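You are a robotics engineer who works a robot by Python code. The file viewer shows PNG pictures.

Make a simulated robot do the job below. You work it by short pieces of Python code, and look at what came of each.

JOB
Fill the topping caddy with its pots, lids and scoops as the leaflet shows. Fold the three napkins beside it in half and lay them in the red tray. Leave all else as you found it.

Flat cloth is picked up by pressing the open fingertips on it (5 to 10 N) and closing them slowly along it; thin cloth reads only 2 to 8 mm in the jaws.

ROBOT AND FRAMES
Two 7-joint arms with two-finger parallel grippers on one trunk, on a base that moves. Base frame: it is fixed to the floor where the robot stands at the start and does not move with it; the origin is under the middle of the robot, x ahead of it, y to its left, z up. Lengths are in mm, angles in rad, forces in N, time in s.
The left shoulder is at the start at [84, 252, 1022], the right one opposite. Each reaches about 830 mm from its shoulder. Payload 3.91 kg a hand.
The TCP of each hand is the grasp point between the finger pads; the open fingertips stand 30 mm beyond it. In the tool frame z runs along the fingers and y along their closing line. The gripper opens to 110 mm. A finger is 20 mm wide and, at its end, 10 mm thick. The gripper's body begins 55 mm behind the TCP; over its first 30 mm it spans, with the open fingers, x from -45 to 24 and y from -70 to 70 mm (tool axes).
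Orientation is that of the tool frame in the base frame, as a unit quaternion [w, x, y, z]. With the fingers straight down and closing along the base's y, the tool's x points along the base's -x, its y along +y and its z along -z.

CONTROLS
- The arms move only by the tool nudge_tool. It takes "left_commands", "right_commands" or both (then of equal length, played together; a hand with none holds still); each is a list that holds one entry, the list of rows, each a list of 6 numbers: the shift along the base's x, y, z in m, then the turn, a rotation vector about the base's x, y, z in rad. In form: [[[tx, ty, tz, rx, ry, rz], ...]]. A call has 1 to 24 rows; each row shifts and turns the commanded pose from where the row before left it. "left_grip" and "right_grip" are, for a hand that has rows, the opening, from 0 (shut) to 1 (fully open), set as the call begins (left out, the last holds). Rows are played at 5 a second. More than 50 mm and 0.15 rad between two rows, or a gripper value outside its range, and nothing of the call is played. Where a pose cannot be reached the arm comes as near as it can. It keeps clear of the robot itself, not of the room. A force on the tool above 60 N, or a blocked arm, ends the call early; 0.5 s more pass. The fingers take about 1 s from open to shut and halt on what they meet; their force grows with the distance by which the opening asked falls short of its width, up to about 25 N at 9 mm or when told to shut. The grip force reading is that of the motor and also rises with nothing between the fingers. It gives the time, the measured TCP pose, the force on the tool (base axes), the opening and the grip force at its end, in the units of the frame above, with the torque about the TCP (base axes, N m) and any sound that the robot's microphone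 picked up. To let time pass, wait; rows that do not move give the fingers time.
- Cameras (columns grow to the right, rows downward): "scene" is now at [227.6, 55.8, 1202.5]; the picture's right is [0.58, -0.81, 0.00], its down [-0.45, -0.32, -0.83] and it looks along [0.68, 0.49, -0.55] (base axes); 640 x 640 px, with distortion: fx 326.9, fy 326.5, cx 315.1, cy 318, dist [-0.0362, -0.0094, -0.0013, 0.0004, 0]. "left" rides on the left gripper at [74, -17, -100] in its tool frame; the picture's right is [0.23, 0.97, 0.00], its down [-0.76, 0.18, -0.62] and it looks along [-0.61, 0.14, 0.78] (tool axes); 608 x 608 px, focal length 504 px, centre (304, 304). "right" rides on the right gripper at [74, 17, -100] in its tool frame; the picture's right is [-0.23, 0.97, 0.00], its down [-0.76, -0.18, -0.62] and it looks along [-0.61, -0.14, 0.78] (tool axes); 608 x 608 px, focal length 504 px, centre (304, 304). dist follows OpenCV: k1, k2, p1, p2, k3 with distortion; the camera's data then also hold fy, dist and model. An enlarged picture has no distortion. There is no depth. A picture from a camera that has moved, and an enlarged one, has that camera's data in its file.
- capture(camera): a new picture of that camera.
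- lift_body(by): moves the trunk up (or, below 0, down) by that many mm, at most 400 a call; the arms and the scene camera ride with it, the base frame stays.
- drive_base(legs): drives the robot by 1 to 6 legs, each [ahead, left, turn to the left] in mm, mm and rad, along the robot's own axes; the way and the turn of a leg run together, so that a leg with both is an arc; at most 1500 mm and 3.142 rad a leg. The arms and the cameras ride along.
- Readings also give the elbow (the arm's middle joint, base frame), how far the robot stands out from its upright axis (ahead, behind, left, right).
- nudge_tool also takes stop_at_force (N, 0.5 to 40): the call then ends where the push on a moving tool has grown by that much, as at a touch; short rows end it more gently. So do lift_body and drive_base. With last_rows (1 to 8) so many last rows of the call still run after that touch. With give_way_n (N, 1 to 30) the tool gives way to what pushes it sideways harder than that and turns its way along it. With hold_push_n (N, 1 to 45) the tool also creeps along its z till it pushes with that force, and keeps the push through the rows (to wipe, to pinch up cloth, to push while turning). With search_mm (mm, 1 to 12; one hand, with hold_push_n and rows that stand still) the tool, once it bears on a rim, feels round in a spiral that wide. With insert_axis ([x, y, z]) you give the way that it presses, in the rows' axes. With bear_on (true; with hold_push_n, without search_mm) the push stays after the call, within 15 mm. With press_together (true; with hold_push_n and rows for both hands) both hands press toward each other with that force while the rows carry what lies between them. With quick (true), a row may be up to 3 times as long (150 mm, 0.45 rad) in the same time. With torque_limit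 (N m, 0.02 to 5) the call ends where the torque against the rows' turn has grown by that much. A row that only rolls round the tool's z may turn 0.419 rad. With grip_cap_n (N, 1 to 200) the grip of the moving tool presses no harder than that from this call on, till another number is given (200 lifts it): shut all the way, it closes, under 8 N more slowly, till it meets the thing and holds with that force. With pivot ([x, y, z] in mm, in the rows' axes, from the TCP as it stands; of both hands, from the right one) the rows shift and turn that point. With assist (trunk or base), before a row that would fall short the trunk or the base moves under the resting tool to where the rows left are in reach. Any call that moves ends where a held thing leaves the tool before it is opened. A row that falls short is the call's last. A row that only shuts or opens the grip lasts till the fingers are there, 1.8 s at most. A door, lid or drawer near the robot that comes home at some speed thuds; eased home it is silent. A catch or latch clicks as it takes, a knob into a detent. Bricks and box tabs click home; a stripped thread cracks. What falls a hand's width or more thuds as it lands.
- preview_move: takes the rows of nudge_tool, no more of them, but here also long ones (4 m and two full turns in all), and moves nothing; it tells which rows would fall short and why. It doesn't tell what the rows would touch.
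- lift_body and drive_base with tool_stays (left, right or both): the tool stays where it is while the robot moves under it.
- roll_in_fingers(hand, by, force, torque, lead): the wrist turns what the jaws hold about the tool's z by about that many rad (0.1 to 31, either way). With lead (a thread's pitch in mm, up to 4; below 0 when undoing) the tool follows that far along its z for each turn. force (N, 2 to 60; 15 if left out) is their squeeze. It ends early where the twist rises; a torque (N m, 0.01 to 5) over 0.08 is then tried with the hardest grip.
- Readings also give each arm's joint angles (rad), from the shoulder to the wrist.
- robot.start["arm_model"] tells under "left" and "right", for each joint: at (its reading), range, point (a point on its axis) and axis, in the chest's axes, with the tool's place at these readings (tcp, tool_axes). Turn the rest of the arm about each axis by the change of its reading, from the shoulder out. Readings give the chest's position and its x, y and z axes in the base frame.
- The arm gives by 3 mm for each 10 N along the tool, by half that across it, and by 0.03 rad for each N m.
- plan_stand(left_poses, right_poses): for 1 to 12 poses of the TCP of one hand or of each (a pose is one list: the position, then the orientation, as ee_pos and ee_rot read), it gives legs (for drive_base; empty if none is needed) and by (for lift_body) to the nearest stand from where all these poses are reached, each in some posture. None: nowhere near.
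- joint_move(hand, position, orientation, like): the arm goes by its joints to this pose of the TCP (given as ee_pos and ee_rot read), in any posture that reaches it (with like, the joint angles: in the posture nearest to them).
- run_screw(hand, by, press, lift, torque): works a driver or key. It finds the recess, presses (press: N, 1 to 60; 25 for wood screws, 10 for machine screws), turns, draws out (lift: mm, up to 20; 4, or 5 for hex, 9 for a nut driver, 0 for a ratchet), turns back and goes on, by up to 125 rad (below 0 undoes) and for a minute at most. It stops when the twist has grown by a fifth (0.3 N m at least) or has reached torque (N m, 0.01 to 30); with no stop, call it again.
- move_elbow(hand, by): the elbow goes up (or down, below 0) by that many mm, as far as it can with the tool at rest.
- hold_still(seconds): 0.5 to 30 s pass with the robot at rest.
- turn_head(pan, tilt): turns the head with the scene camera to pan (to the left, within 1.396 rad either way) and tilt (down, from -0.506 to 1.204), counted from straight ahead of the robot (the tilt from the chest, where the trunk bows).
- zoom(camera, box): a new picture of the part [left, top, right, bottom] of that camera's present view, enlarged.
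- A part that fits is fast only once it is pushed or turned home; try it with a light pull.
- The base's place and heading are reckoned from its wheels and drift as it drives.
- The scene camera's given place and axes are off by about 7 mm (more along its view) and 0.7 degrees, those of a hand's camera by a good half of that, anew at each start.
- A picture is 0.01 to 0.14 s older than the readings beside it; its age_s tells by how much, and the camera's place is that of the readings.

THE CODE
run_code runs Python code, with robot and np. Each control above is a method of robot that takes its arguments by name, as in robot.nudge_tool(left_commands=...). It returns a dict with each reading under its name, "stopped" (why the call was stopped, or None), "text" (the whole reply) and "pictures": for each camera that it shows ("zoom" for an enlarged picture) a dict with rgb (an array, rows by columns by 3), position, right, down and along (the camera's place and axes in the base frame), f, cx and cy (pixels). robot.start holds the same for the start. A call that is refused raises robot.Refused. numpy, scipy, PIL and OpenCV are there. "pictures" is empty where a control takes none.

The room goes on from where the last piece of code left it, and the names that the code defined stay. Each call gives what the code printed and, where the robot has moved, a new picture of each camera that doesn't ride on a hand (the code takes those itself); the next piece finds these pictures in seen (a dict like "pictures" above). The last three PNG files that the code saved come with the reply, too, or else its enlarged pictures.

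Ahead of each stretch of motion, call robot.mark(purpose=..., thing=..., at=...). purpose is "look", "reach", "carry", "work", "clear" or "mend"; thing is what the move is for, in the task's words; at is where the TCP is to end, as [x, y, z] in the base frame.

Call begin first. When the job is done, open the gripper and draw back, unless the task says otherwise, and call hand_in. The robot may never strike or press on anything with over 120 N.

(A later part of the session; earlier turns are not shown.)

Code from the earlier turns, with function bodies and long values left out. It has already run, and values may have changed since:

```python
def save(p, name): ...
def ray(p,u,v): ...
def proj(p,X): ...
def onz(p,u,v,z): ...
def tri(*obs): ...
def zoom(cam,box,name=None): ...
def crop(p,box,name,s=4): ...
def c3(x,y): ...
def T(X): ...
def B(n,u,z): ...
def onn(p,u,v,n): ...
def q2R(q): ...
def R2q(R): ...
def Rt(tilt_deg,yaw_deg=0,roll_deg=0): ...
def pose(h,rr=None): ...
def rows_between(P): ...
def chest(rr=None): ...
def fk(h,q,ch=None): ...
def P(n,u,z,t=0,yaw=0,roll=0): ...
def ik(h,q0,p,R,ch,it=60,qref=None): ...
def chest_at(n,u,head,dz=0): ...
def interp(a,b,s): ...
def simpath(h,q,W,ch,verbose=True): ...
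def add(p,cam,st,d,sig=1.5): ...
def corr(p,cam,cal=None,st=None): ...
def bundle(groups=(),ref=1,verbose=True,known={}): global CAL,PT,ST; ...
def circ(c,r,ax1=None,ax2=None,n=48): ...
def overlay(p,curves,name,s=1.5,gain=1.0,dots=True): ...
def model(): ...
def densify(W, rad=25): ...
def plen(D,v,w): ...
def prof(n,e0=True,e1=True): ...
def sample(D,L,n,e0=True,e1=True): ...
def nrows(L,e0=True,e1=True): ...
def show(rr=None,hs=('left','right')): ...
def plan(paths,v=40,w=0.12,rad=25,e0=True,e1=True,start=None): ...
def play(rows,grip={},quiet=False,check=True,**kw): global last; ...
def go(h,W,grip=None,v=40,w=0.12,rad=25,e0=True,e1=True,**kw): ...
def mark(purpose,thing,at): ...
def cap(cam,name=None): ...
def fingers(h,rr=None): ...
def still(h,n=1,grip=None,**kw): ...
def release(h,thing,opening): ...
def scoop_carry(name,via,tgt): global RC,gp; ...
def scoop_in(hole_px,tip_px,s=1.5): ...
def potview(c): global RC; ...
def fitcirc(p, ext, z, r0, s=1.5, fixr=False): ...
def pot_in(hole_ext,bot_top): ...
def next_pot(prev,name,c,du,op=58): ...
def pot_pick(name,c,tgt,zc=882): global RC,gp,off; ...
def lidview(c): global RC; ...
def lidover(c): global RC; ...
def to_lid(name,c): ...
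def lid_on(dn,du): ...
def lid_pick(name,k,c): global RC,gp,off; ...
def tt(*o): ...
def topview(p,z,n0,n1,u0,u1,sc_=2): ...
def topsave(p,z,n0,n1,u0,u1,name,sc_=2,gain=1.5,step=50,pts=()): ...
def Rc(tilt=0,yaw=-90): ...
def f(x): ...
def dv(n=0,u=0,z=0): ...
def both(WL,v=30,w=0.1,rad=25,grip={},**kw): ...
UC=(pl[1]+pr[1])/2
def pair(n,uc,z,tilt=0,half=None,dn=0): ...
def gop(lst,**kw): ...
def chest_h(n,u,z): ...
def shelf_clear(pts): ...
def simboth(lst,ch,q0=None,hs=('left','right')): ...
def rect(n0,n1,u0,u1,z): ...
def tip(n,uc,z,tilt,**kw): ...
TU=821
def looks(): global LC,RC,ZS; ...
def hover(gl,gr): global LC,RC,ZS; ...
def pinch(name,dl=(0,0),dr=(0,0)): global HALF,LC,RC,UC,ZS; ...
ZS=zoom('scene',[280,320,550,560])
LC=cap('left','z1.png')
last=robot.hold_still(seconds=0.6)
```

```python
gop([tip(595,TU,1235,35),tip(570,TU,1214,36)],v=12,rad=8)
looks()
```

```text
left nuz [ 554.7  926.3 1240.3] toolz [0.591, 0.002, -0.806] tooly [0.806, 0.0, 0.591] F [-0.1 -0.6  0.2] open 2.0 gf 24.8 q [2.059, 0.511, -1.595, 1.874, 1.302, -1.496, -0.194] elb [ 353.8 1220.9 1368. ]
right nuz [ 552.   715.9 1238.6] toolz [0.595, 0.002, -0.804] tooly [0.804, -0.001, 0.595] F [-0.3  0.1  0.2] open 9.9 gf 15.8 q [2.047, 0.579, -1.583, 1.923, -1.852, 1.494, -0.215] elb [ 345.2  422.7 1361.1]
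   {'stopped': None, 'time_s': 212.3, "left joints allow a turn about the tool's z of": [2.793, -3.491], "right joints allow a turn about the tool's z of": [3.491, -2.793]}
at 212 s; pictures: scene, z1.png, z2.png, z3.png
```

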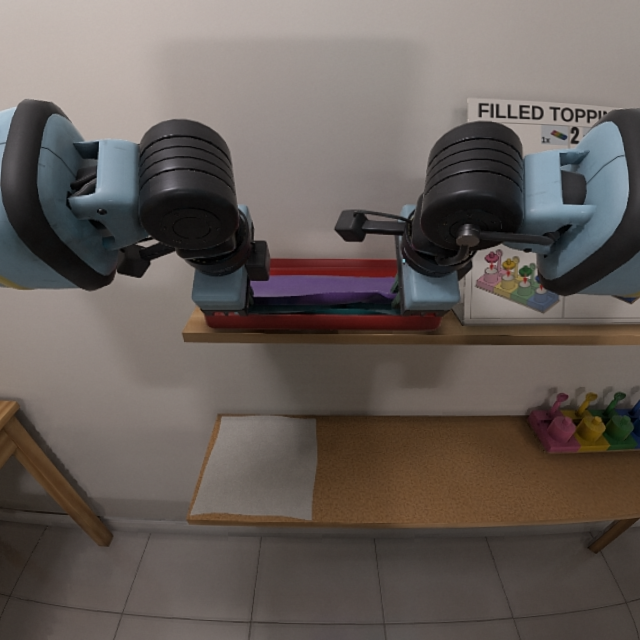

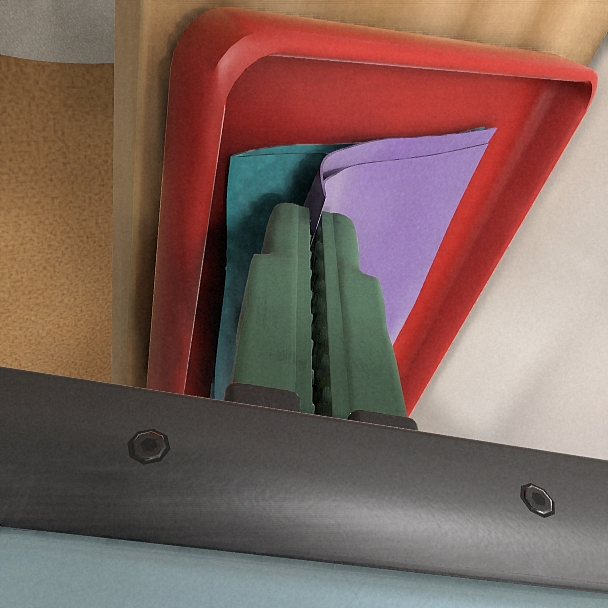

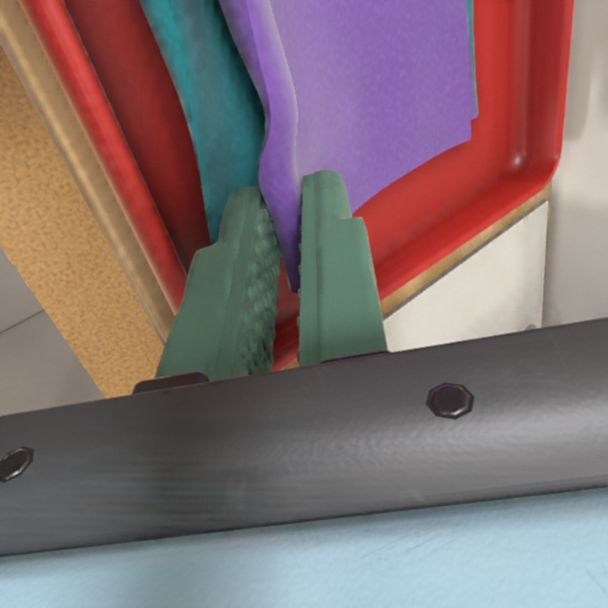

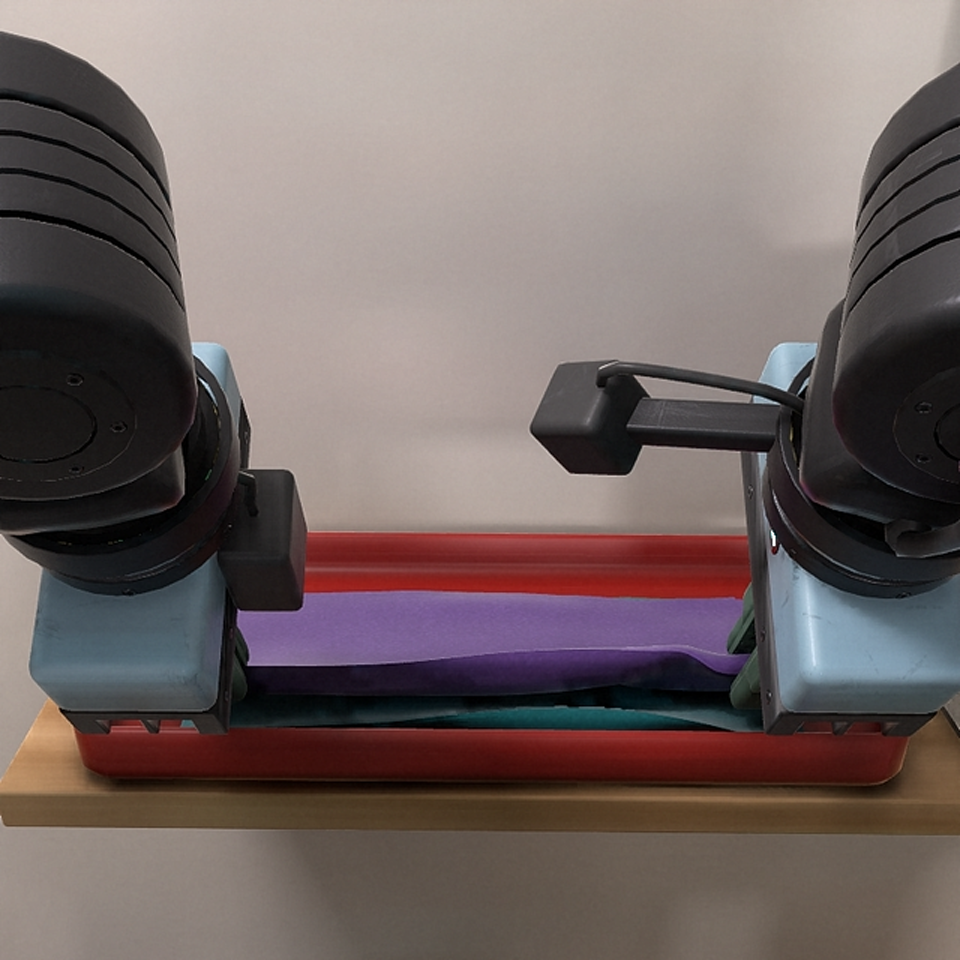

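```python
mark('clear','purple napkin',B(440,715,1290))
play({'left':[dv()],'right':[dv()]},{'left':14,'right':19},check=False)
gop([tip(551,TU,1246,35),tip(455,TU,1262,25)],v=20,rad=12)
looks()
topsave(corr(ZS,'scene'),1197,500,740,640,1000,'z4.png',2.6,gain=1.5); overlay(zoom('scene',[200,255,445,345]),[],'z3.png',gain=1.6)
```

```text
left nuz [ 554.6  926.2 1240.3] toolz [0.591, 0.002, -0.806] tooly [0.806, 0.0, 0.591] F [-0.1 -0.4  0. ] open 13.9 gf 0.1 q [2.059, 0.511, -1.595, 1.874, 1.302, -1.496, -0.194] elb [ 353.8 1220.9 1368. ]
right nuz [ 552.4  715.7 1238.6] toolz [0.595, 0.002, -0.804] tooly [0.804, -0.001, 0.595] F [-0.5 -0.3  0.4] open 18.8 gf 0.0 q [2.047, 0.579, -1.583, 1.922, -1.854, 1.494, -0.215] elb [ 345.2  422.7 1361.1]
   {'stopped': None, 'time_s': 212.8, "left joints allow a turn about the tool's z of": [2.793, -3.491], "right joints allow a turn about the tool's z of": [3.491, -2.793]}
left nuz [ 445.4  926.6 1290.5] toolz [0.427, -0.003, -0.904] tooly [0.904, 0.002, 0.427] F [-0.1 -0.2 -0.3] open 13.9 gf 0.0 q [2.183, 0.538, -1.443, 2.019, 1.676, -1.686, -0.077] elb [ 332.1 1228.7 1404.1]
right nuz [ 441.4  715.3 1288.7] toolz [0.423, -0.004, -0.906] tooly [0.906, 0.003, 0.423] F [-0.3 -0.6  0.3] open 18.8 gf 0.2 q [2.183, 0.602, -1.442, 2.063, -1.457, 1.693, -0.103] elb [ 323.7  416.  1399. ]
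   {'stopped': None, 'time_s': 215.1, "left joints allow a turn about the tool's z of": [2.793, -3.142], "right joints allow a turn about the tool's z of": [3.142, -2.793]}
at 215 s; pictures: scene, z2.png, z4.png, z3.png
```

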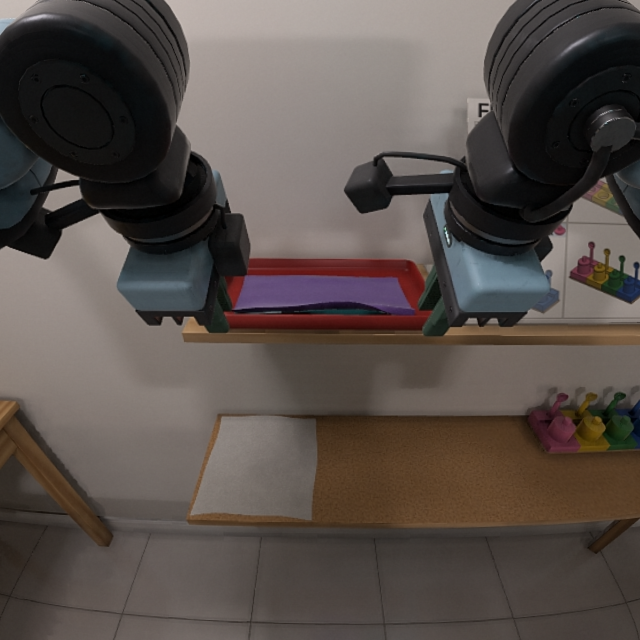

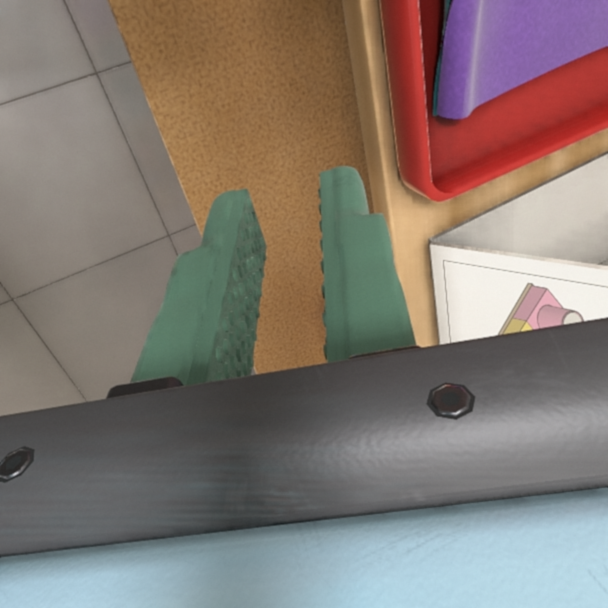

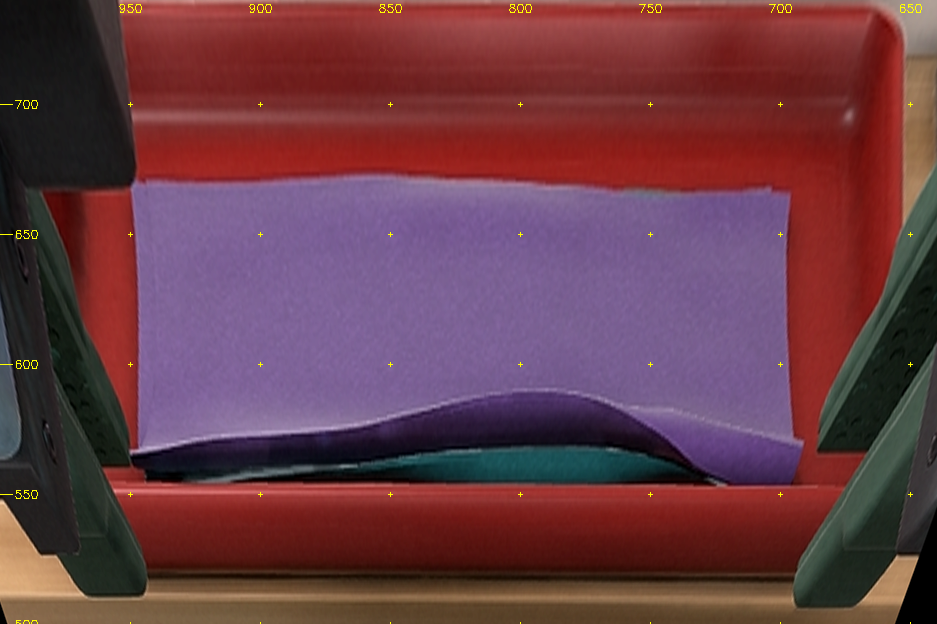

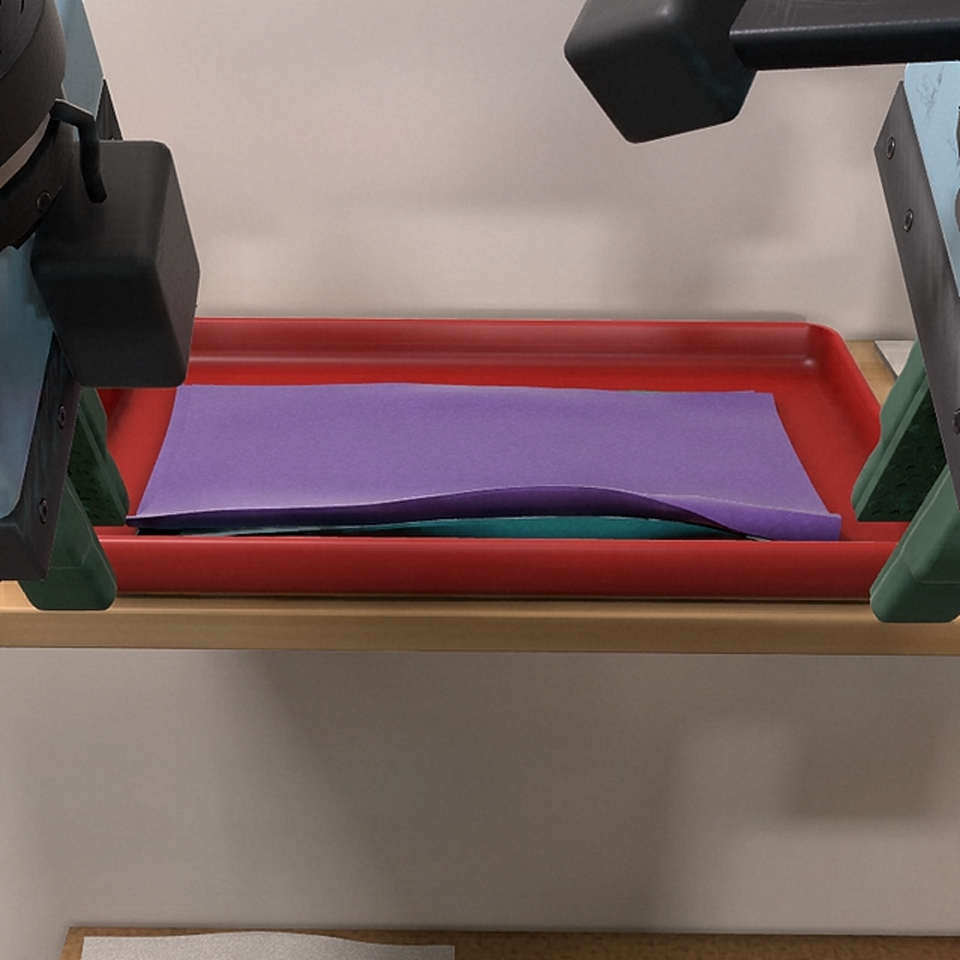

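```python
save(LC,'lprev.png')
gl=np.array([617,1057.]); gr=np.array([608.3,845.5])
mark('reach','white napkin',B(*gr,776))
gop([pair(432,TU,1125,14)],v=42,grip={'left':44,'right':44})
last=robot.lift_body(by=-228)
show()
assert not last['stopped']
hover(gl,gr)
```

```text
left nuz [ 435.2  926.6 1127.1] toolz [0.239, 0.001, -0.971] tooly [0.971, 0.002, 0.239] F [-0.4 -0.4  0.1] open 44.1 gf 0.1 q [1.902, 0.553, -1.627, 2.135, 1.51, -1.524, 0.014] elb [ 360.5 1233.7 1321.2]
right nuz [ 433.3  715.9 1124.2] toolz [0.237, 0.001, -0.972] tooly [0.972, -0.001, 0.237] F [-0.2 -0.6  0.3] open 43.8 gf 0.1 q [1.902, 0.623, -1.635, 2.175, -1.635, 1.517, -0.016] elb [ 349.2  410.3 1318.8]
   {'stopped': None, 'time_s': 216.7, "left joints allow a turn about the tool's z of": [2.967, -2.967], "right joints allow a turn about the tool's z of": [2.967, -2.967]}
left nuz [435.3 926.5 900.4] toolz [0.244, 0.001, -0.97] tooly [0.97, 0.001, 0.244] F [-0.4 -0.3  0. ] open 44.1 gf 0.0 q [2.014, 0.476, -1.197, 2.382, 1.443, -1.951, 0.244] elb [ 455.1 1211.5  987.9]
right nuz [432.5 716.  898.1] toolz [0.234, 0.001, -0.972] tooly [0.972, 0.0, 0.234] F [-0.1 -0.5  0. ] open 43.8 gf 0.0 q [1.974, 0.546, -1.154, 2.424, -1.689, 1.96, 0.206] elb [442.7 430.1 978.9]
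   {'stopped': None, 'time_s': 220.0}
left nuz [ 617.3 1056.6  788.7] toolz [-0.008, -0.003, -1.0] tooly [1.0, -0.004, -0.008] F [ 0.1 -0.   0.4] open 44.1 gf 0.0 q [1.981, 0.737, -1.445, 1.676, 1.438, -1.585, -0.646] elb [ 409.9 1285.2  979. ]
right nuz [608.1 845.7 786.5] toolz [0.003, -0.0, -1.0] tooly [1.0, -0.004, 0.003] F [-0.2 -0.  -0.1] open 43.8 gf 0.1 q [2.032, 0.134, -1.524, 1.375, -1.716, 1.569, -0.33] elb [478.9 565.5 981.1]
   {'stopped': None, 'time_s': 222.3, "left joints allow a turn about the tool's z of": [2.269, -3.665], "right joints allow a turn about the tool's z of": [3.316, -2.618]}
at 222 s; pictures: scene, z3.png, z1.png, z2.png
```

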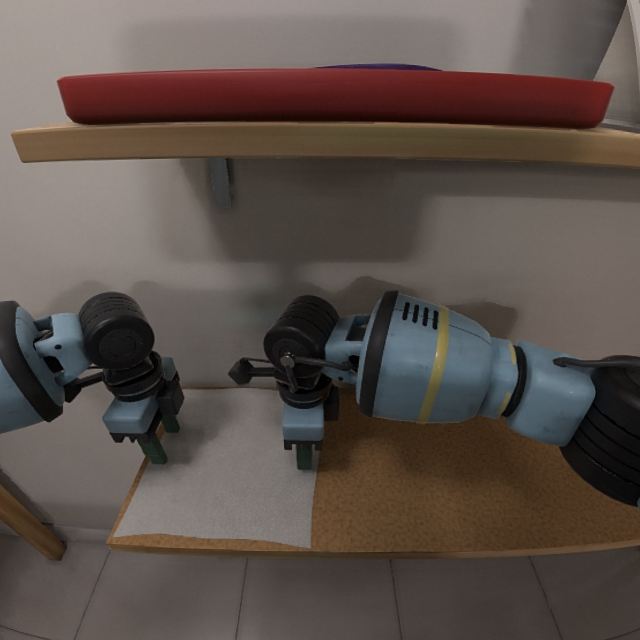

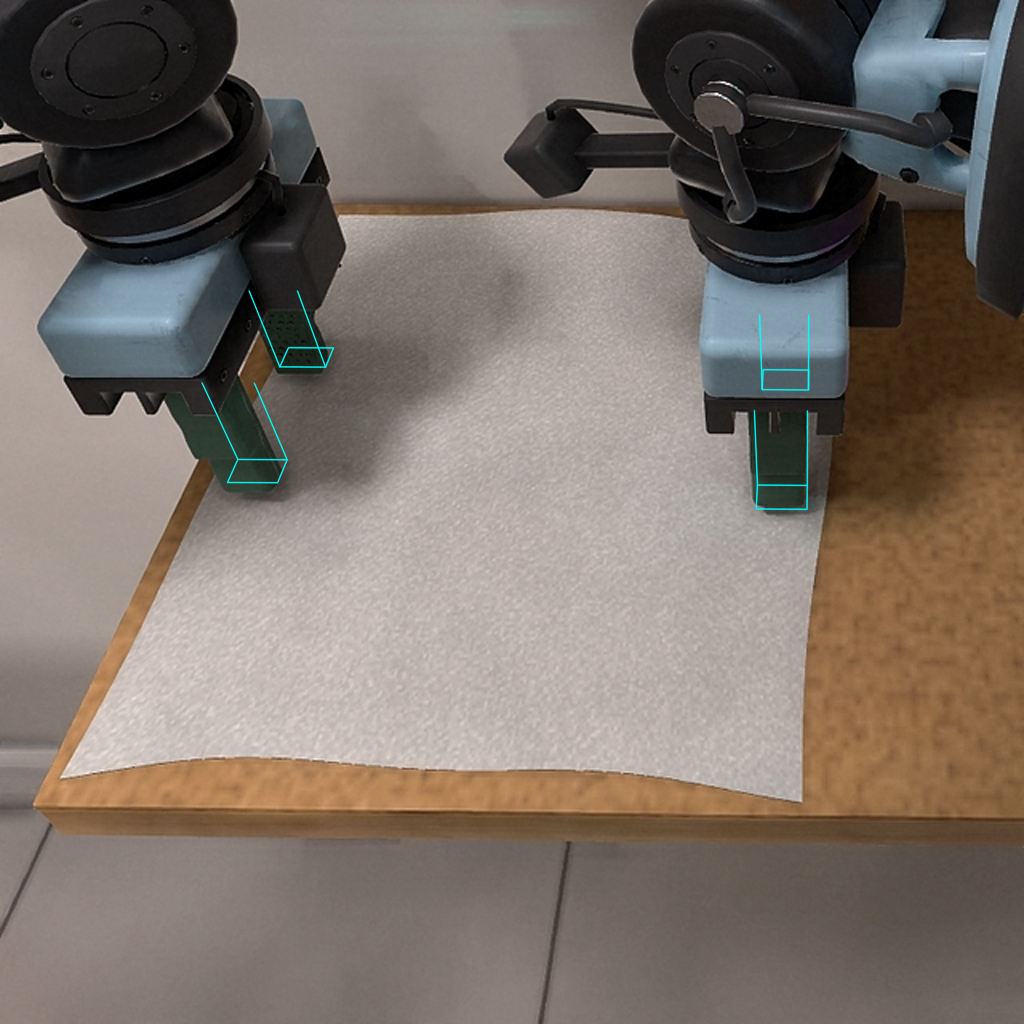

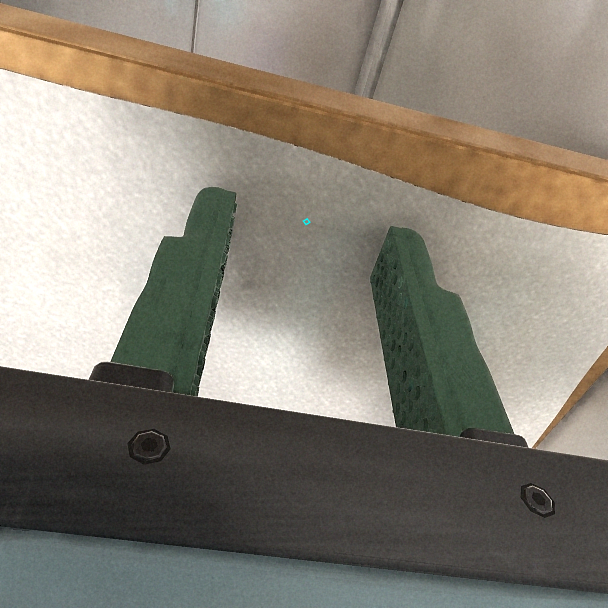

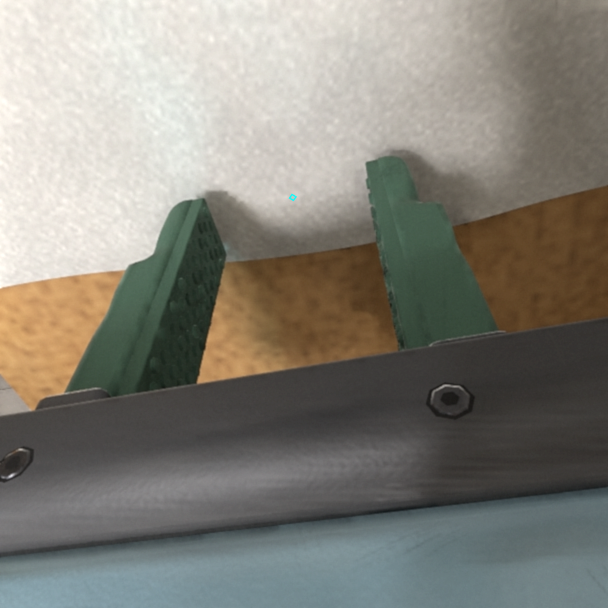

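```python
pinch('white napkin',dl=(0,1.0))
```

```text
left nuz [ 616.8 1057.9  778.3] toolz [-0.003, 0.0, -1.0] tooly [1.0, -0.003, -0.003] F [-1.   1.   6.1] open 44.1 gf 0.3 q [1.962, 0.737, -1.449, 1.67, 1.419, -1.569, -0.649] elb [ 410.  1285.3  974. ]
right nuz [608.  845.3 776.9] toolz [0.003, -0.0, -1.0] tooly [1.0, -0.004, 0.003] F [ 0.3 -0.5  6.6] open 43.5 gf 0.1 q [2.016, 0.133, -1.532, 1.367, -1.726, 1.557, -0.333] elb [477.9 565.4 975. ]
   {'stopped': None, 'time_s': 223.8, "left joints allow a turn about the tool's z of": [2.269, -3.665], "right joints allow a turn about the tool's z of": [3.491, -2.618]}
left nuz [ 617.2 1057.2  778.2] toolz [0.0, 0.0, -1.0] tooly [1.0, -0.003, 0.0] F [-0.6 -1.4  7.2] open 2.3 gf 7.9 q [1.958, 0.735, -1.445, 1.67, 1.414, -1.569, -0.648] elb [ 410.  1285.2  972.9]
right nuz [608.7 845.8 776.8] toolz [0.007, 0.0, -1.0] tooly [1.0, -0.004, 0.007] F [0.1 0.2 7.4] open 2.3 gf 8.4 q [2.016, 0.131, -1.532, 1.365, -1.73, 1.555, -0.333] elb [478.2 566.6 975. ]
   {'stopped': None, 'time_s': 228.4, "left joints allow a turn about the tool's z of": [2.269, -3.665], "right joints allow a turn about the tool's z of": [3.491, -2.618]}
at 228 s; pictures: scene, z1.png, z2.png, z3.png
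```

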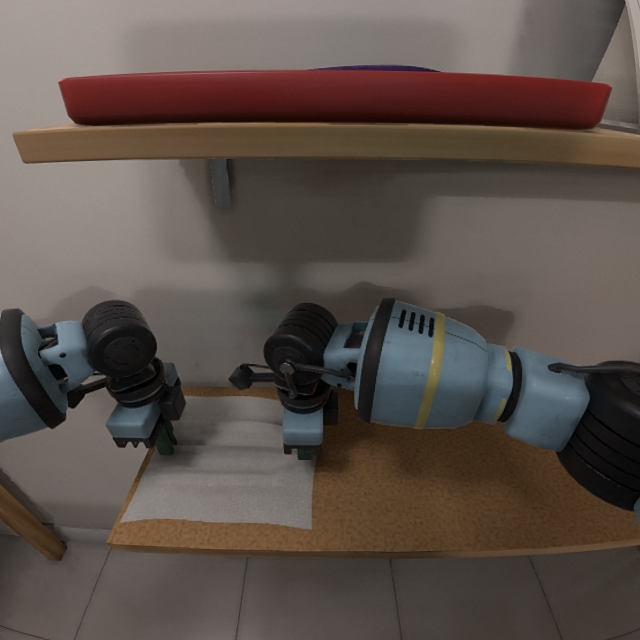

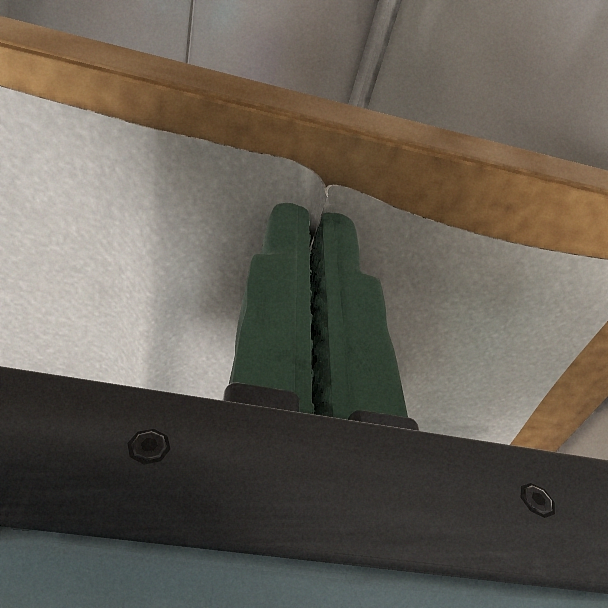

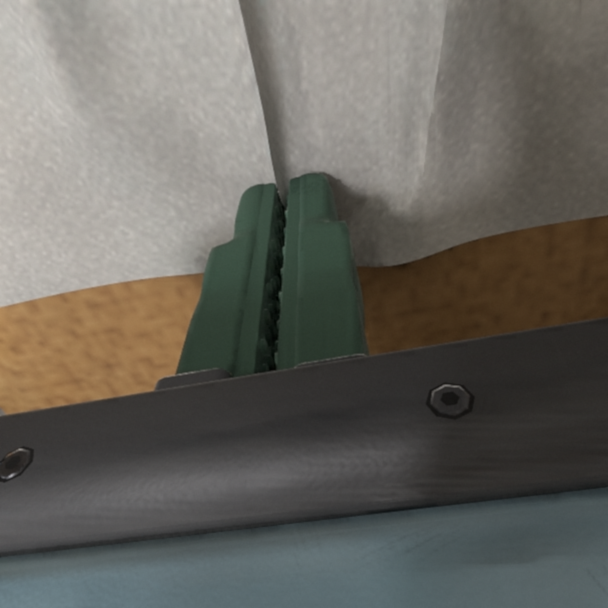

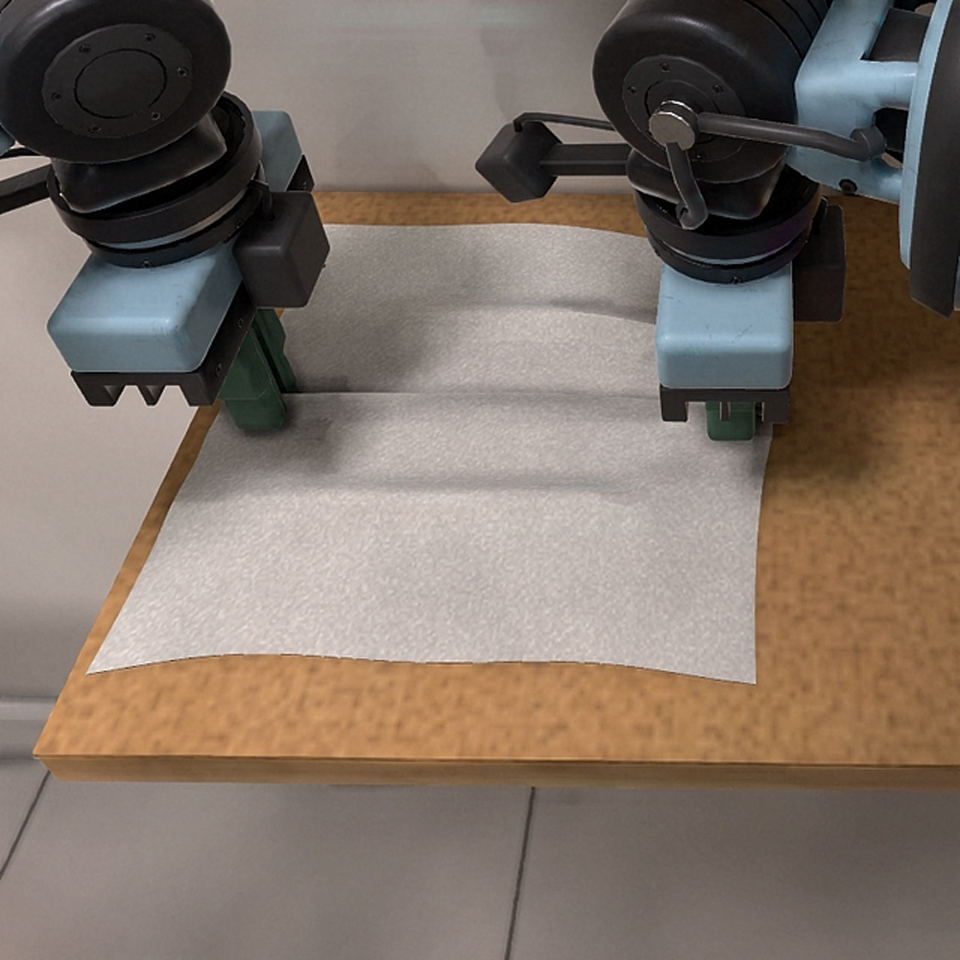

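```python
mark('work','white napkin',B(598,845,880))
gop([pair(610,UC,830,0,dn=2),pair(598,UC,882,6,dn=1)],v=22,rad=15,grip={'left':0,'right':0},grip_cap_n=200,quiet=True)
assert 1<last['left_opening']<11 and 1<last['right_opening']<11
mark('carry','white napkin',B(560,715,1245))
gop([pair(560,UC,900,13,dn=0.5),pair(505,UC-25,915,16),pair(436,TU,930,18)],v=26,rad=20)
LC=cap('left','z1.png'); RC=cap('right','z2.png')
```

```text
left nuz [438.7 926.7 931. ] toolz [0.314, -0.004, -0.95] tooly [0.95, 0.004, 0.314] F [ 0.2 -2.7 -0.3] open 2.0 gf 25.4 q [2.339, 0.534, -1.398, 2.391, 1.55, -1.726, 0.278] elb [ 444.  1228.2 1082. ]
right nuz [435.4 714.8 929.7] toolz [0.313, 0.002, -0.95] tooly [0.95, -0.004, 0.313] F [-0.5  3.  -0.1] open 2.0 gf 25.1 q [2.335, 0.613, -1.391, 2.44, -1.583, 1.723, 0.246] elb [ 432.6  412.3 1080. ]
   {'stopped': None, 'time_s': 233.1, "left joints allow a turn about the tool's z of": [3.142, -2.618], "right joints allow a turn about the tool's z of": [2.618, -3.142]}
at 234 s; pictures: scene, z1.png, z2.png
```

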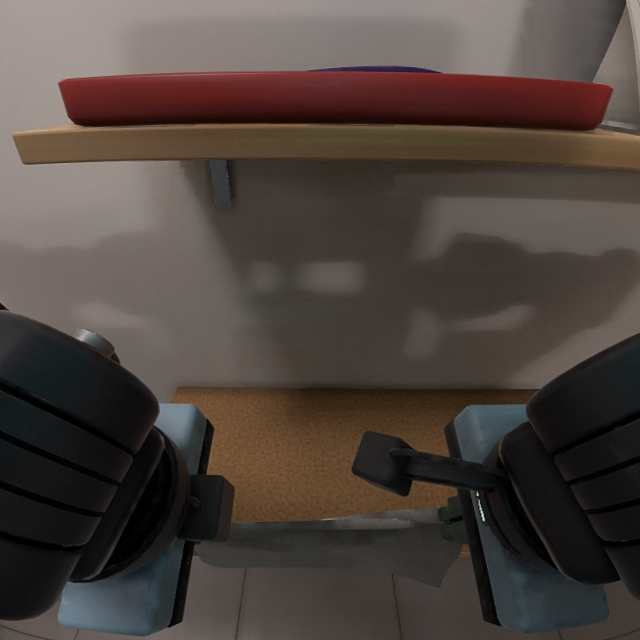

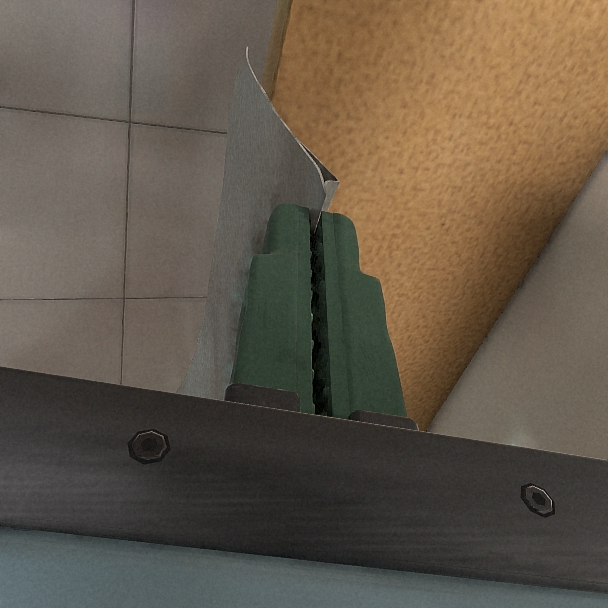

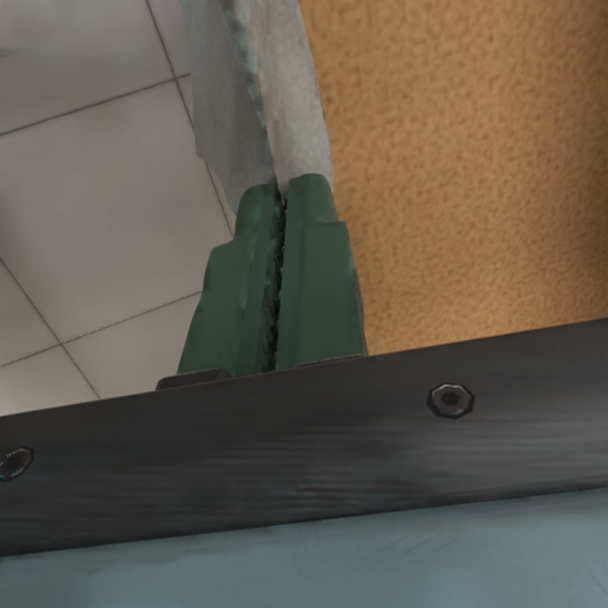

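```python
last=robot.lift_body(by=228); show()
assert not last['stopped'] and T(pose('right')[0])[0]<445
gop([pair(436,TU,1382,28),tip(600,TU,1357,28),tip(680,TU,1342,28),tip(680,TU,1314,28)],v=30,rad=[25,30,14])
last=robot.hold_still(seconds=0.6)
looks()
```

```text
left nuz [ 440.   926.4 1157.4] toolz [0.308, 0.001, -0.952] tooly [0.952, -0.001, 0.308] F [-0.1 -2.3 -0.2] open 2.0 gf 24.9 q [1.724, 0.536, -1.34, 2.149, 1.41, -1.77, -0.003] elb [ 369.6 1228.  1275.1]
right nuz [ 437.1  714.9 1156.4] toolz [0.306, -0.0, -0.952] tooly [0.952, 0.0, 0.306] F [-0.7  1.4  0.2] open 2.0 gf 24.8 q [1.693, 0.604, -1.304, 2.192, -1.735, 1.785, -0.037] elb [ 358.5  414.9 1267. ]
   {'stopped': None, 'time_s': 237.2}
left nuz [ 668.1  926.5 1344.3] toolz [0.469, -0.003, -0.883] tooly [0.883, 0.002, 0.469] F [-0.3 -1.7  0.4] open 2.0 gf 25.1 q [2.121, 0.208, -1.518, 0.995, 1.504, -1.573, -0.785] elb [ 367.4 1122.8 1400.9]
right nuz [ 664.2  714.6 1341.6] toolz [0.474, -0.004, -0.881] tooly [0.881, 0.004, 0.474] F [-0.6  0.8  0.2] open 2.0 gf 24.7 q [2.119, 0.278, -1.518, 1.075, -1.646, 1.574, -0.778] elb [ 364.9  516.8 1398.8]
   {'stopped': None, 'time_s': 241.9, "left joints allow a turn about the tool's z of": [2.094, -3.84], "right joints allow a turn about the tool's z of": [3.84, -2.094]}
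at 244 s; pictures: scene, z1.png, z2.png, z3.png
```

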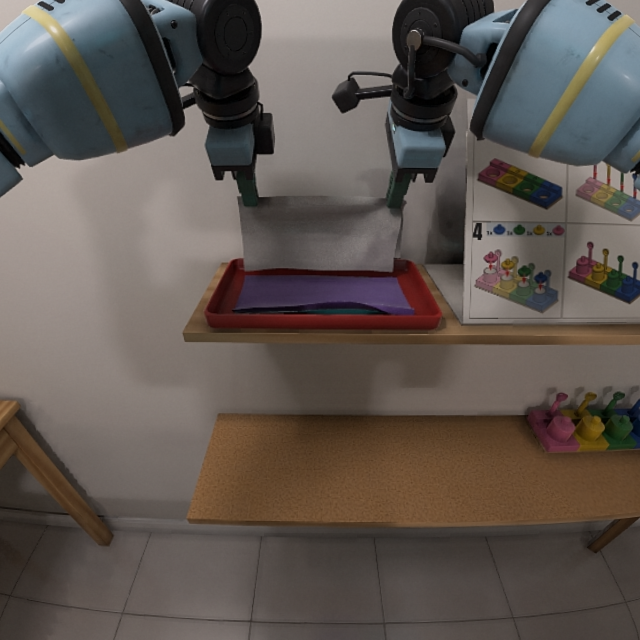

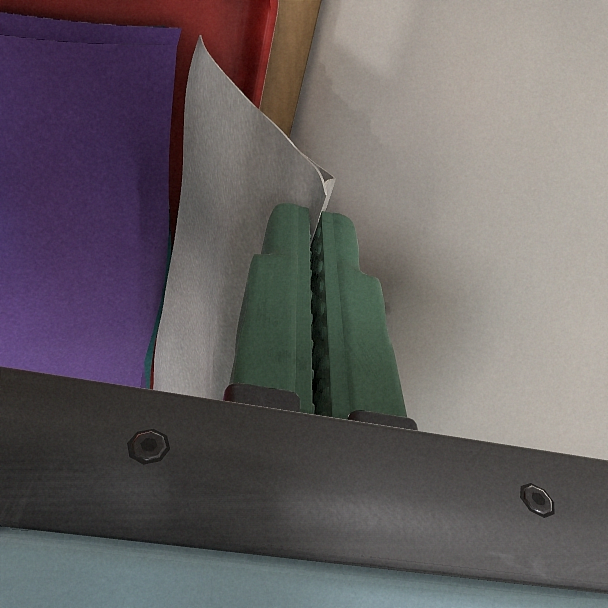

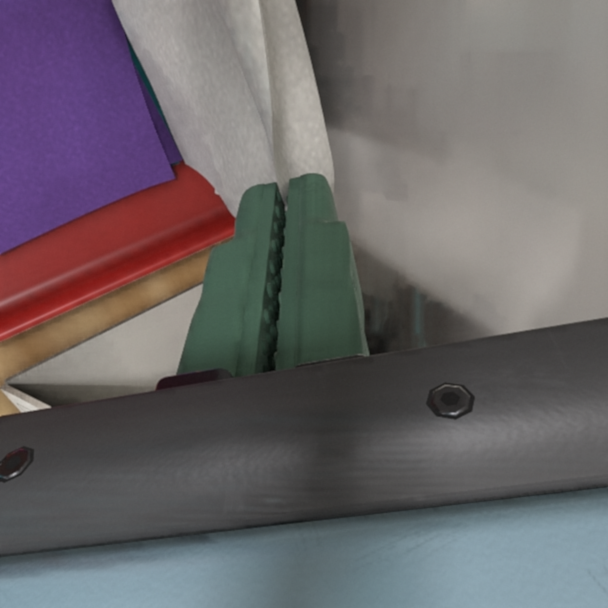

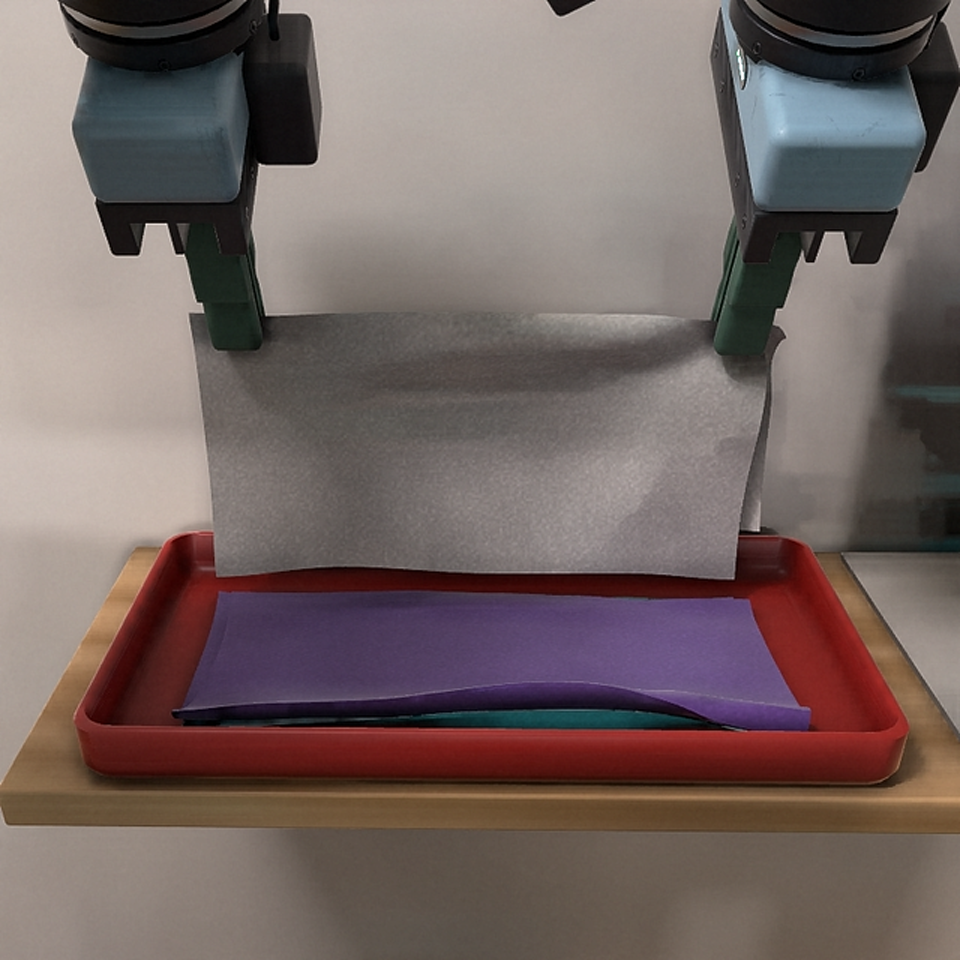

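```python
ZW=zoom('scene',[340,180,440,290]); overlay(ZW,[],'z1.png',gain=1.7)
ZW2=zoom('right',[90,0,390,300]); overlay(ZW2,[],'z2.png',gain=1.2)
ZW3=zoom('left',[140,0,400,260]); overlay(ZW3,[],'z3.png',gain=1.3)
zs=corr(ZS,'scene')
print([T(onn(zs,760/1.5,531/1.5,n)) for n in (690,700,710,720)])
print(tt((zs,735/1.5,579/1.5),(corr(RC,'right'),184,163)), tt((zs,216/1.5,577/1.5),(corr(LC,'left'),200,35)))
```

```text
[array([ 690. ,  689.6, 1221.5]), array([ 700. ,  686.8, 1217. ]), array([ 710. ,  683.9, 1212.6]), array([ 720. ,  681.1, 1208.1])]
(array([ 674.5,  701.6, 1203.6]), array([0.6, 0.6])) (array([ 687.4,  951.6, 1198.2]), array([3.2, 3.2]))
at 244 s; pictures: z1.png, z2.png, z3.png
```

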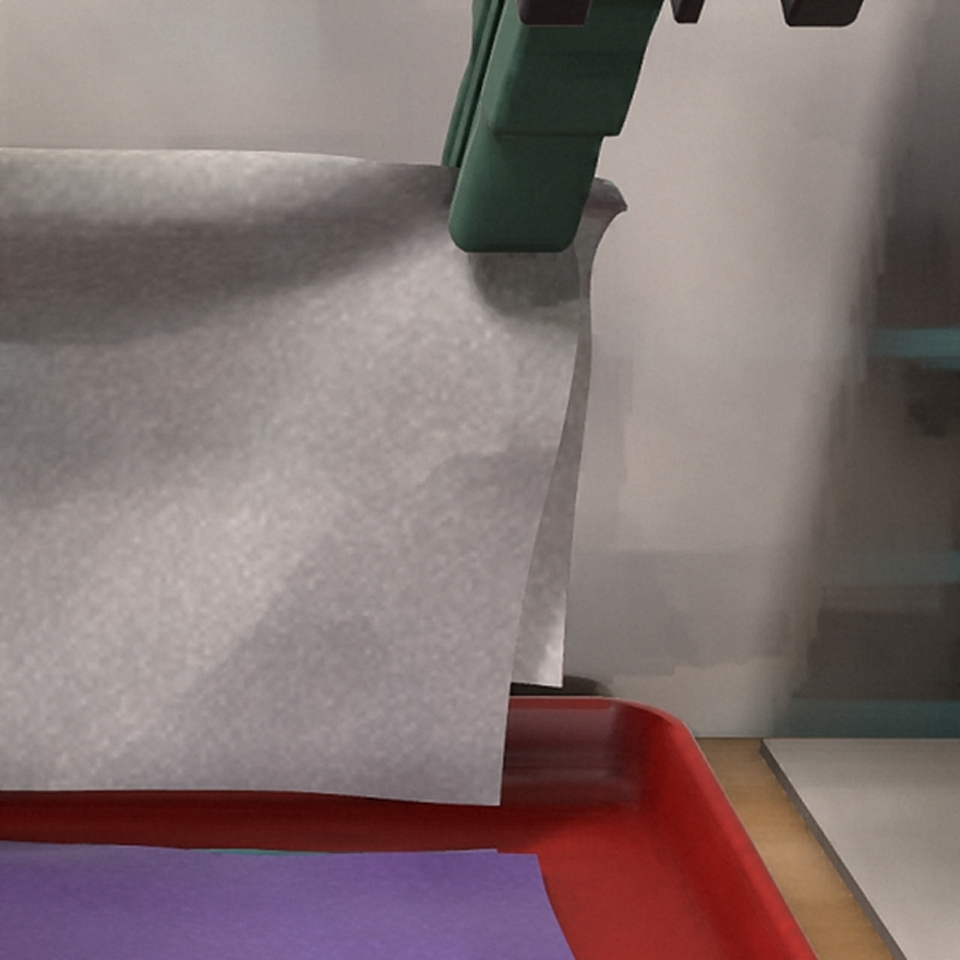

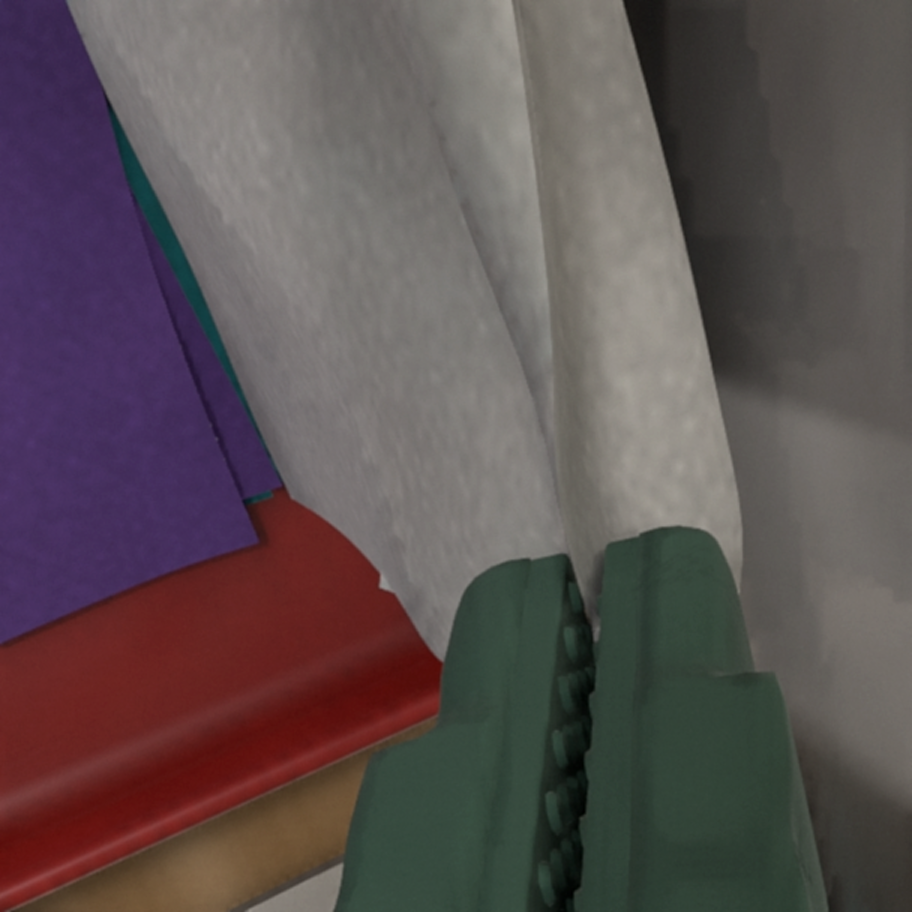

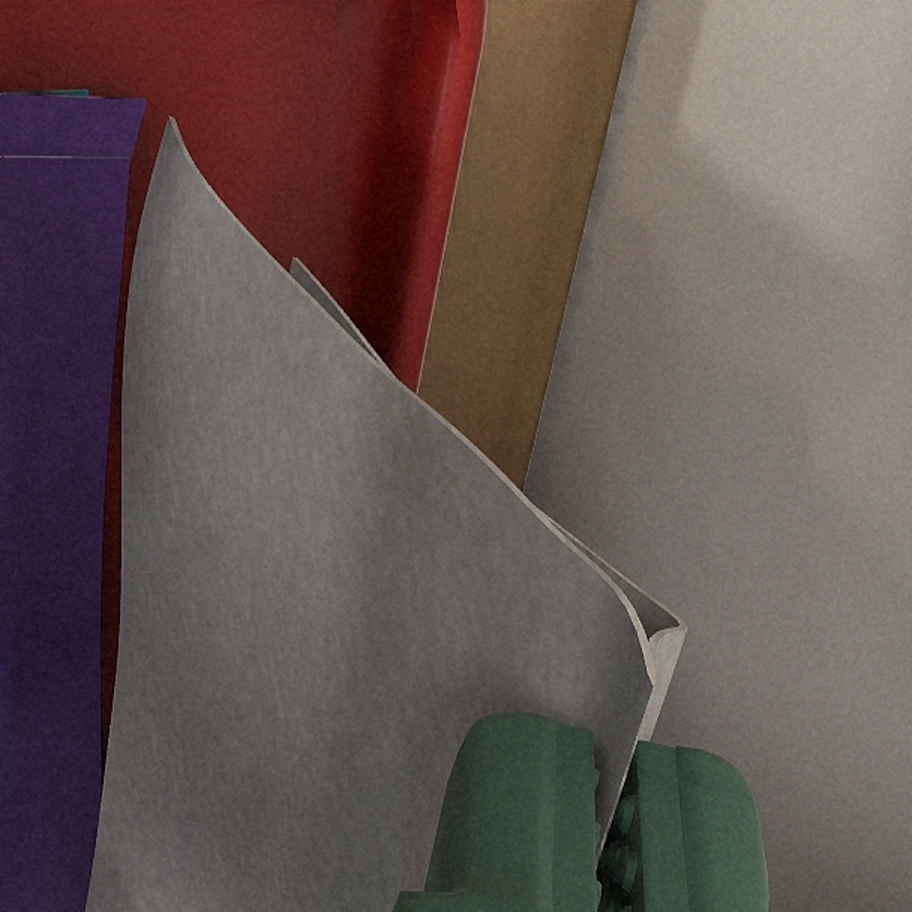

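```python
print(tt((corr(ZW,'scene'),562/1.5,686/1.5),(corr(ZW2,'right'),380/1.5,588/1.5)))
gop([tip(677,TU,1308,28),tip(671,TU,1302,28),tip(659,TU,1293,29),tip(630,TU,1265,32)],v=11,rad=4)
looks()
```

```text
(array([ 678.4,  692.2, 1226.8]), array([0.8, 0.8]))
left nuz [ 617.5  927.2 1291.6] toolz [0.528, 0.0, -0.849] tooly [0.849, 0.005, 0.528] F [ 0.3 -1.1  0.1] open 2.0 gf 24.5 q [2.066, 0.394, -1.532, 1.478, 1.408, -1.525, -0.482] elb [ 363.4 1183.9 1378.8]
right nuz [ 613.6  716.  1290.8] toolz [0.526, 0.003, -0.85] tooly [0.85, -0.005, 0.526] F [-0.2  0.3  0.2] open 2.0 gf 25.1 q [2.072, 0.456, -1.538, 1.525, -1.721, 1.518, -0.494] elb [ 356.5  460.  1378.1]
   {'stopped': None, 'time_s': 245.9, "left joints allow a turn about the tool's z of": [2.443, -3.491], "right joints allow a turn about the tool's z of": [3.491, -2.443]}
at 246 s; pictures: scene, z1.png, z2.png, z3.png
```

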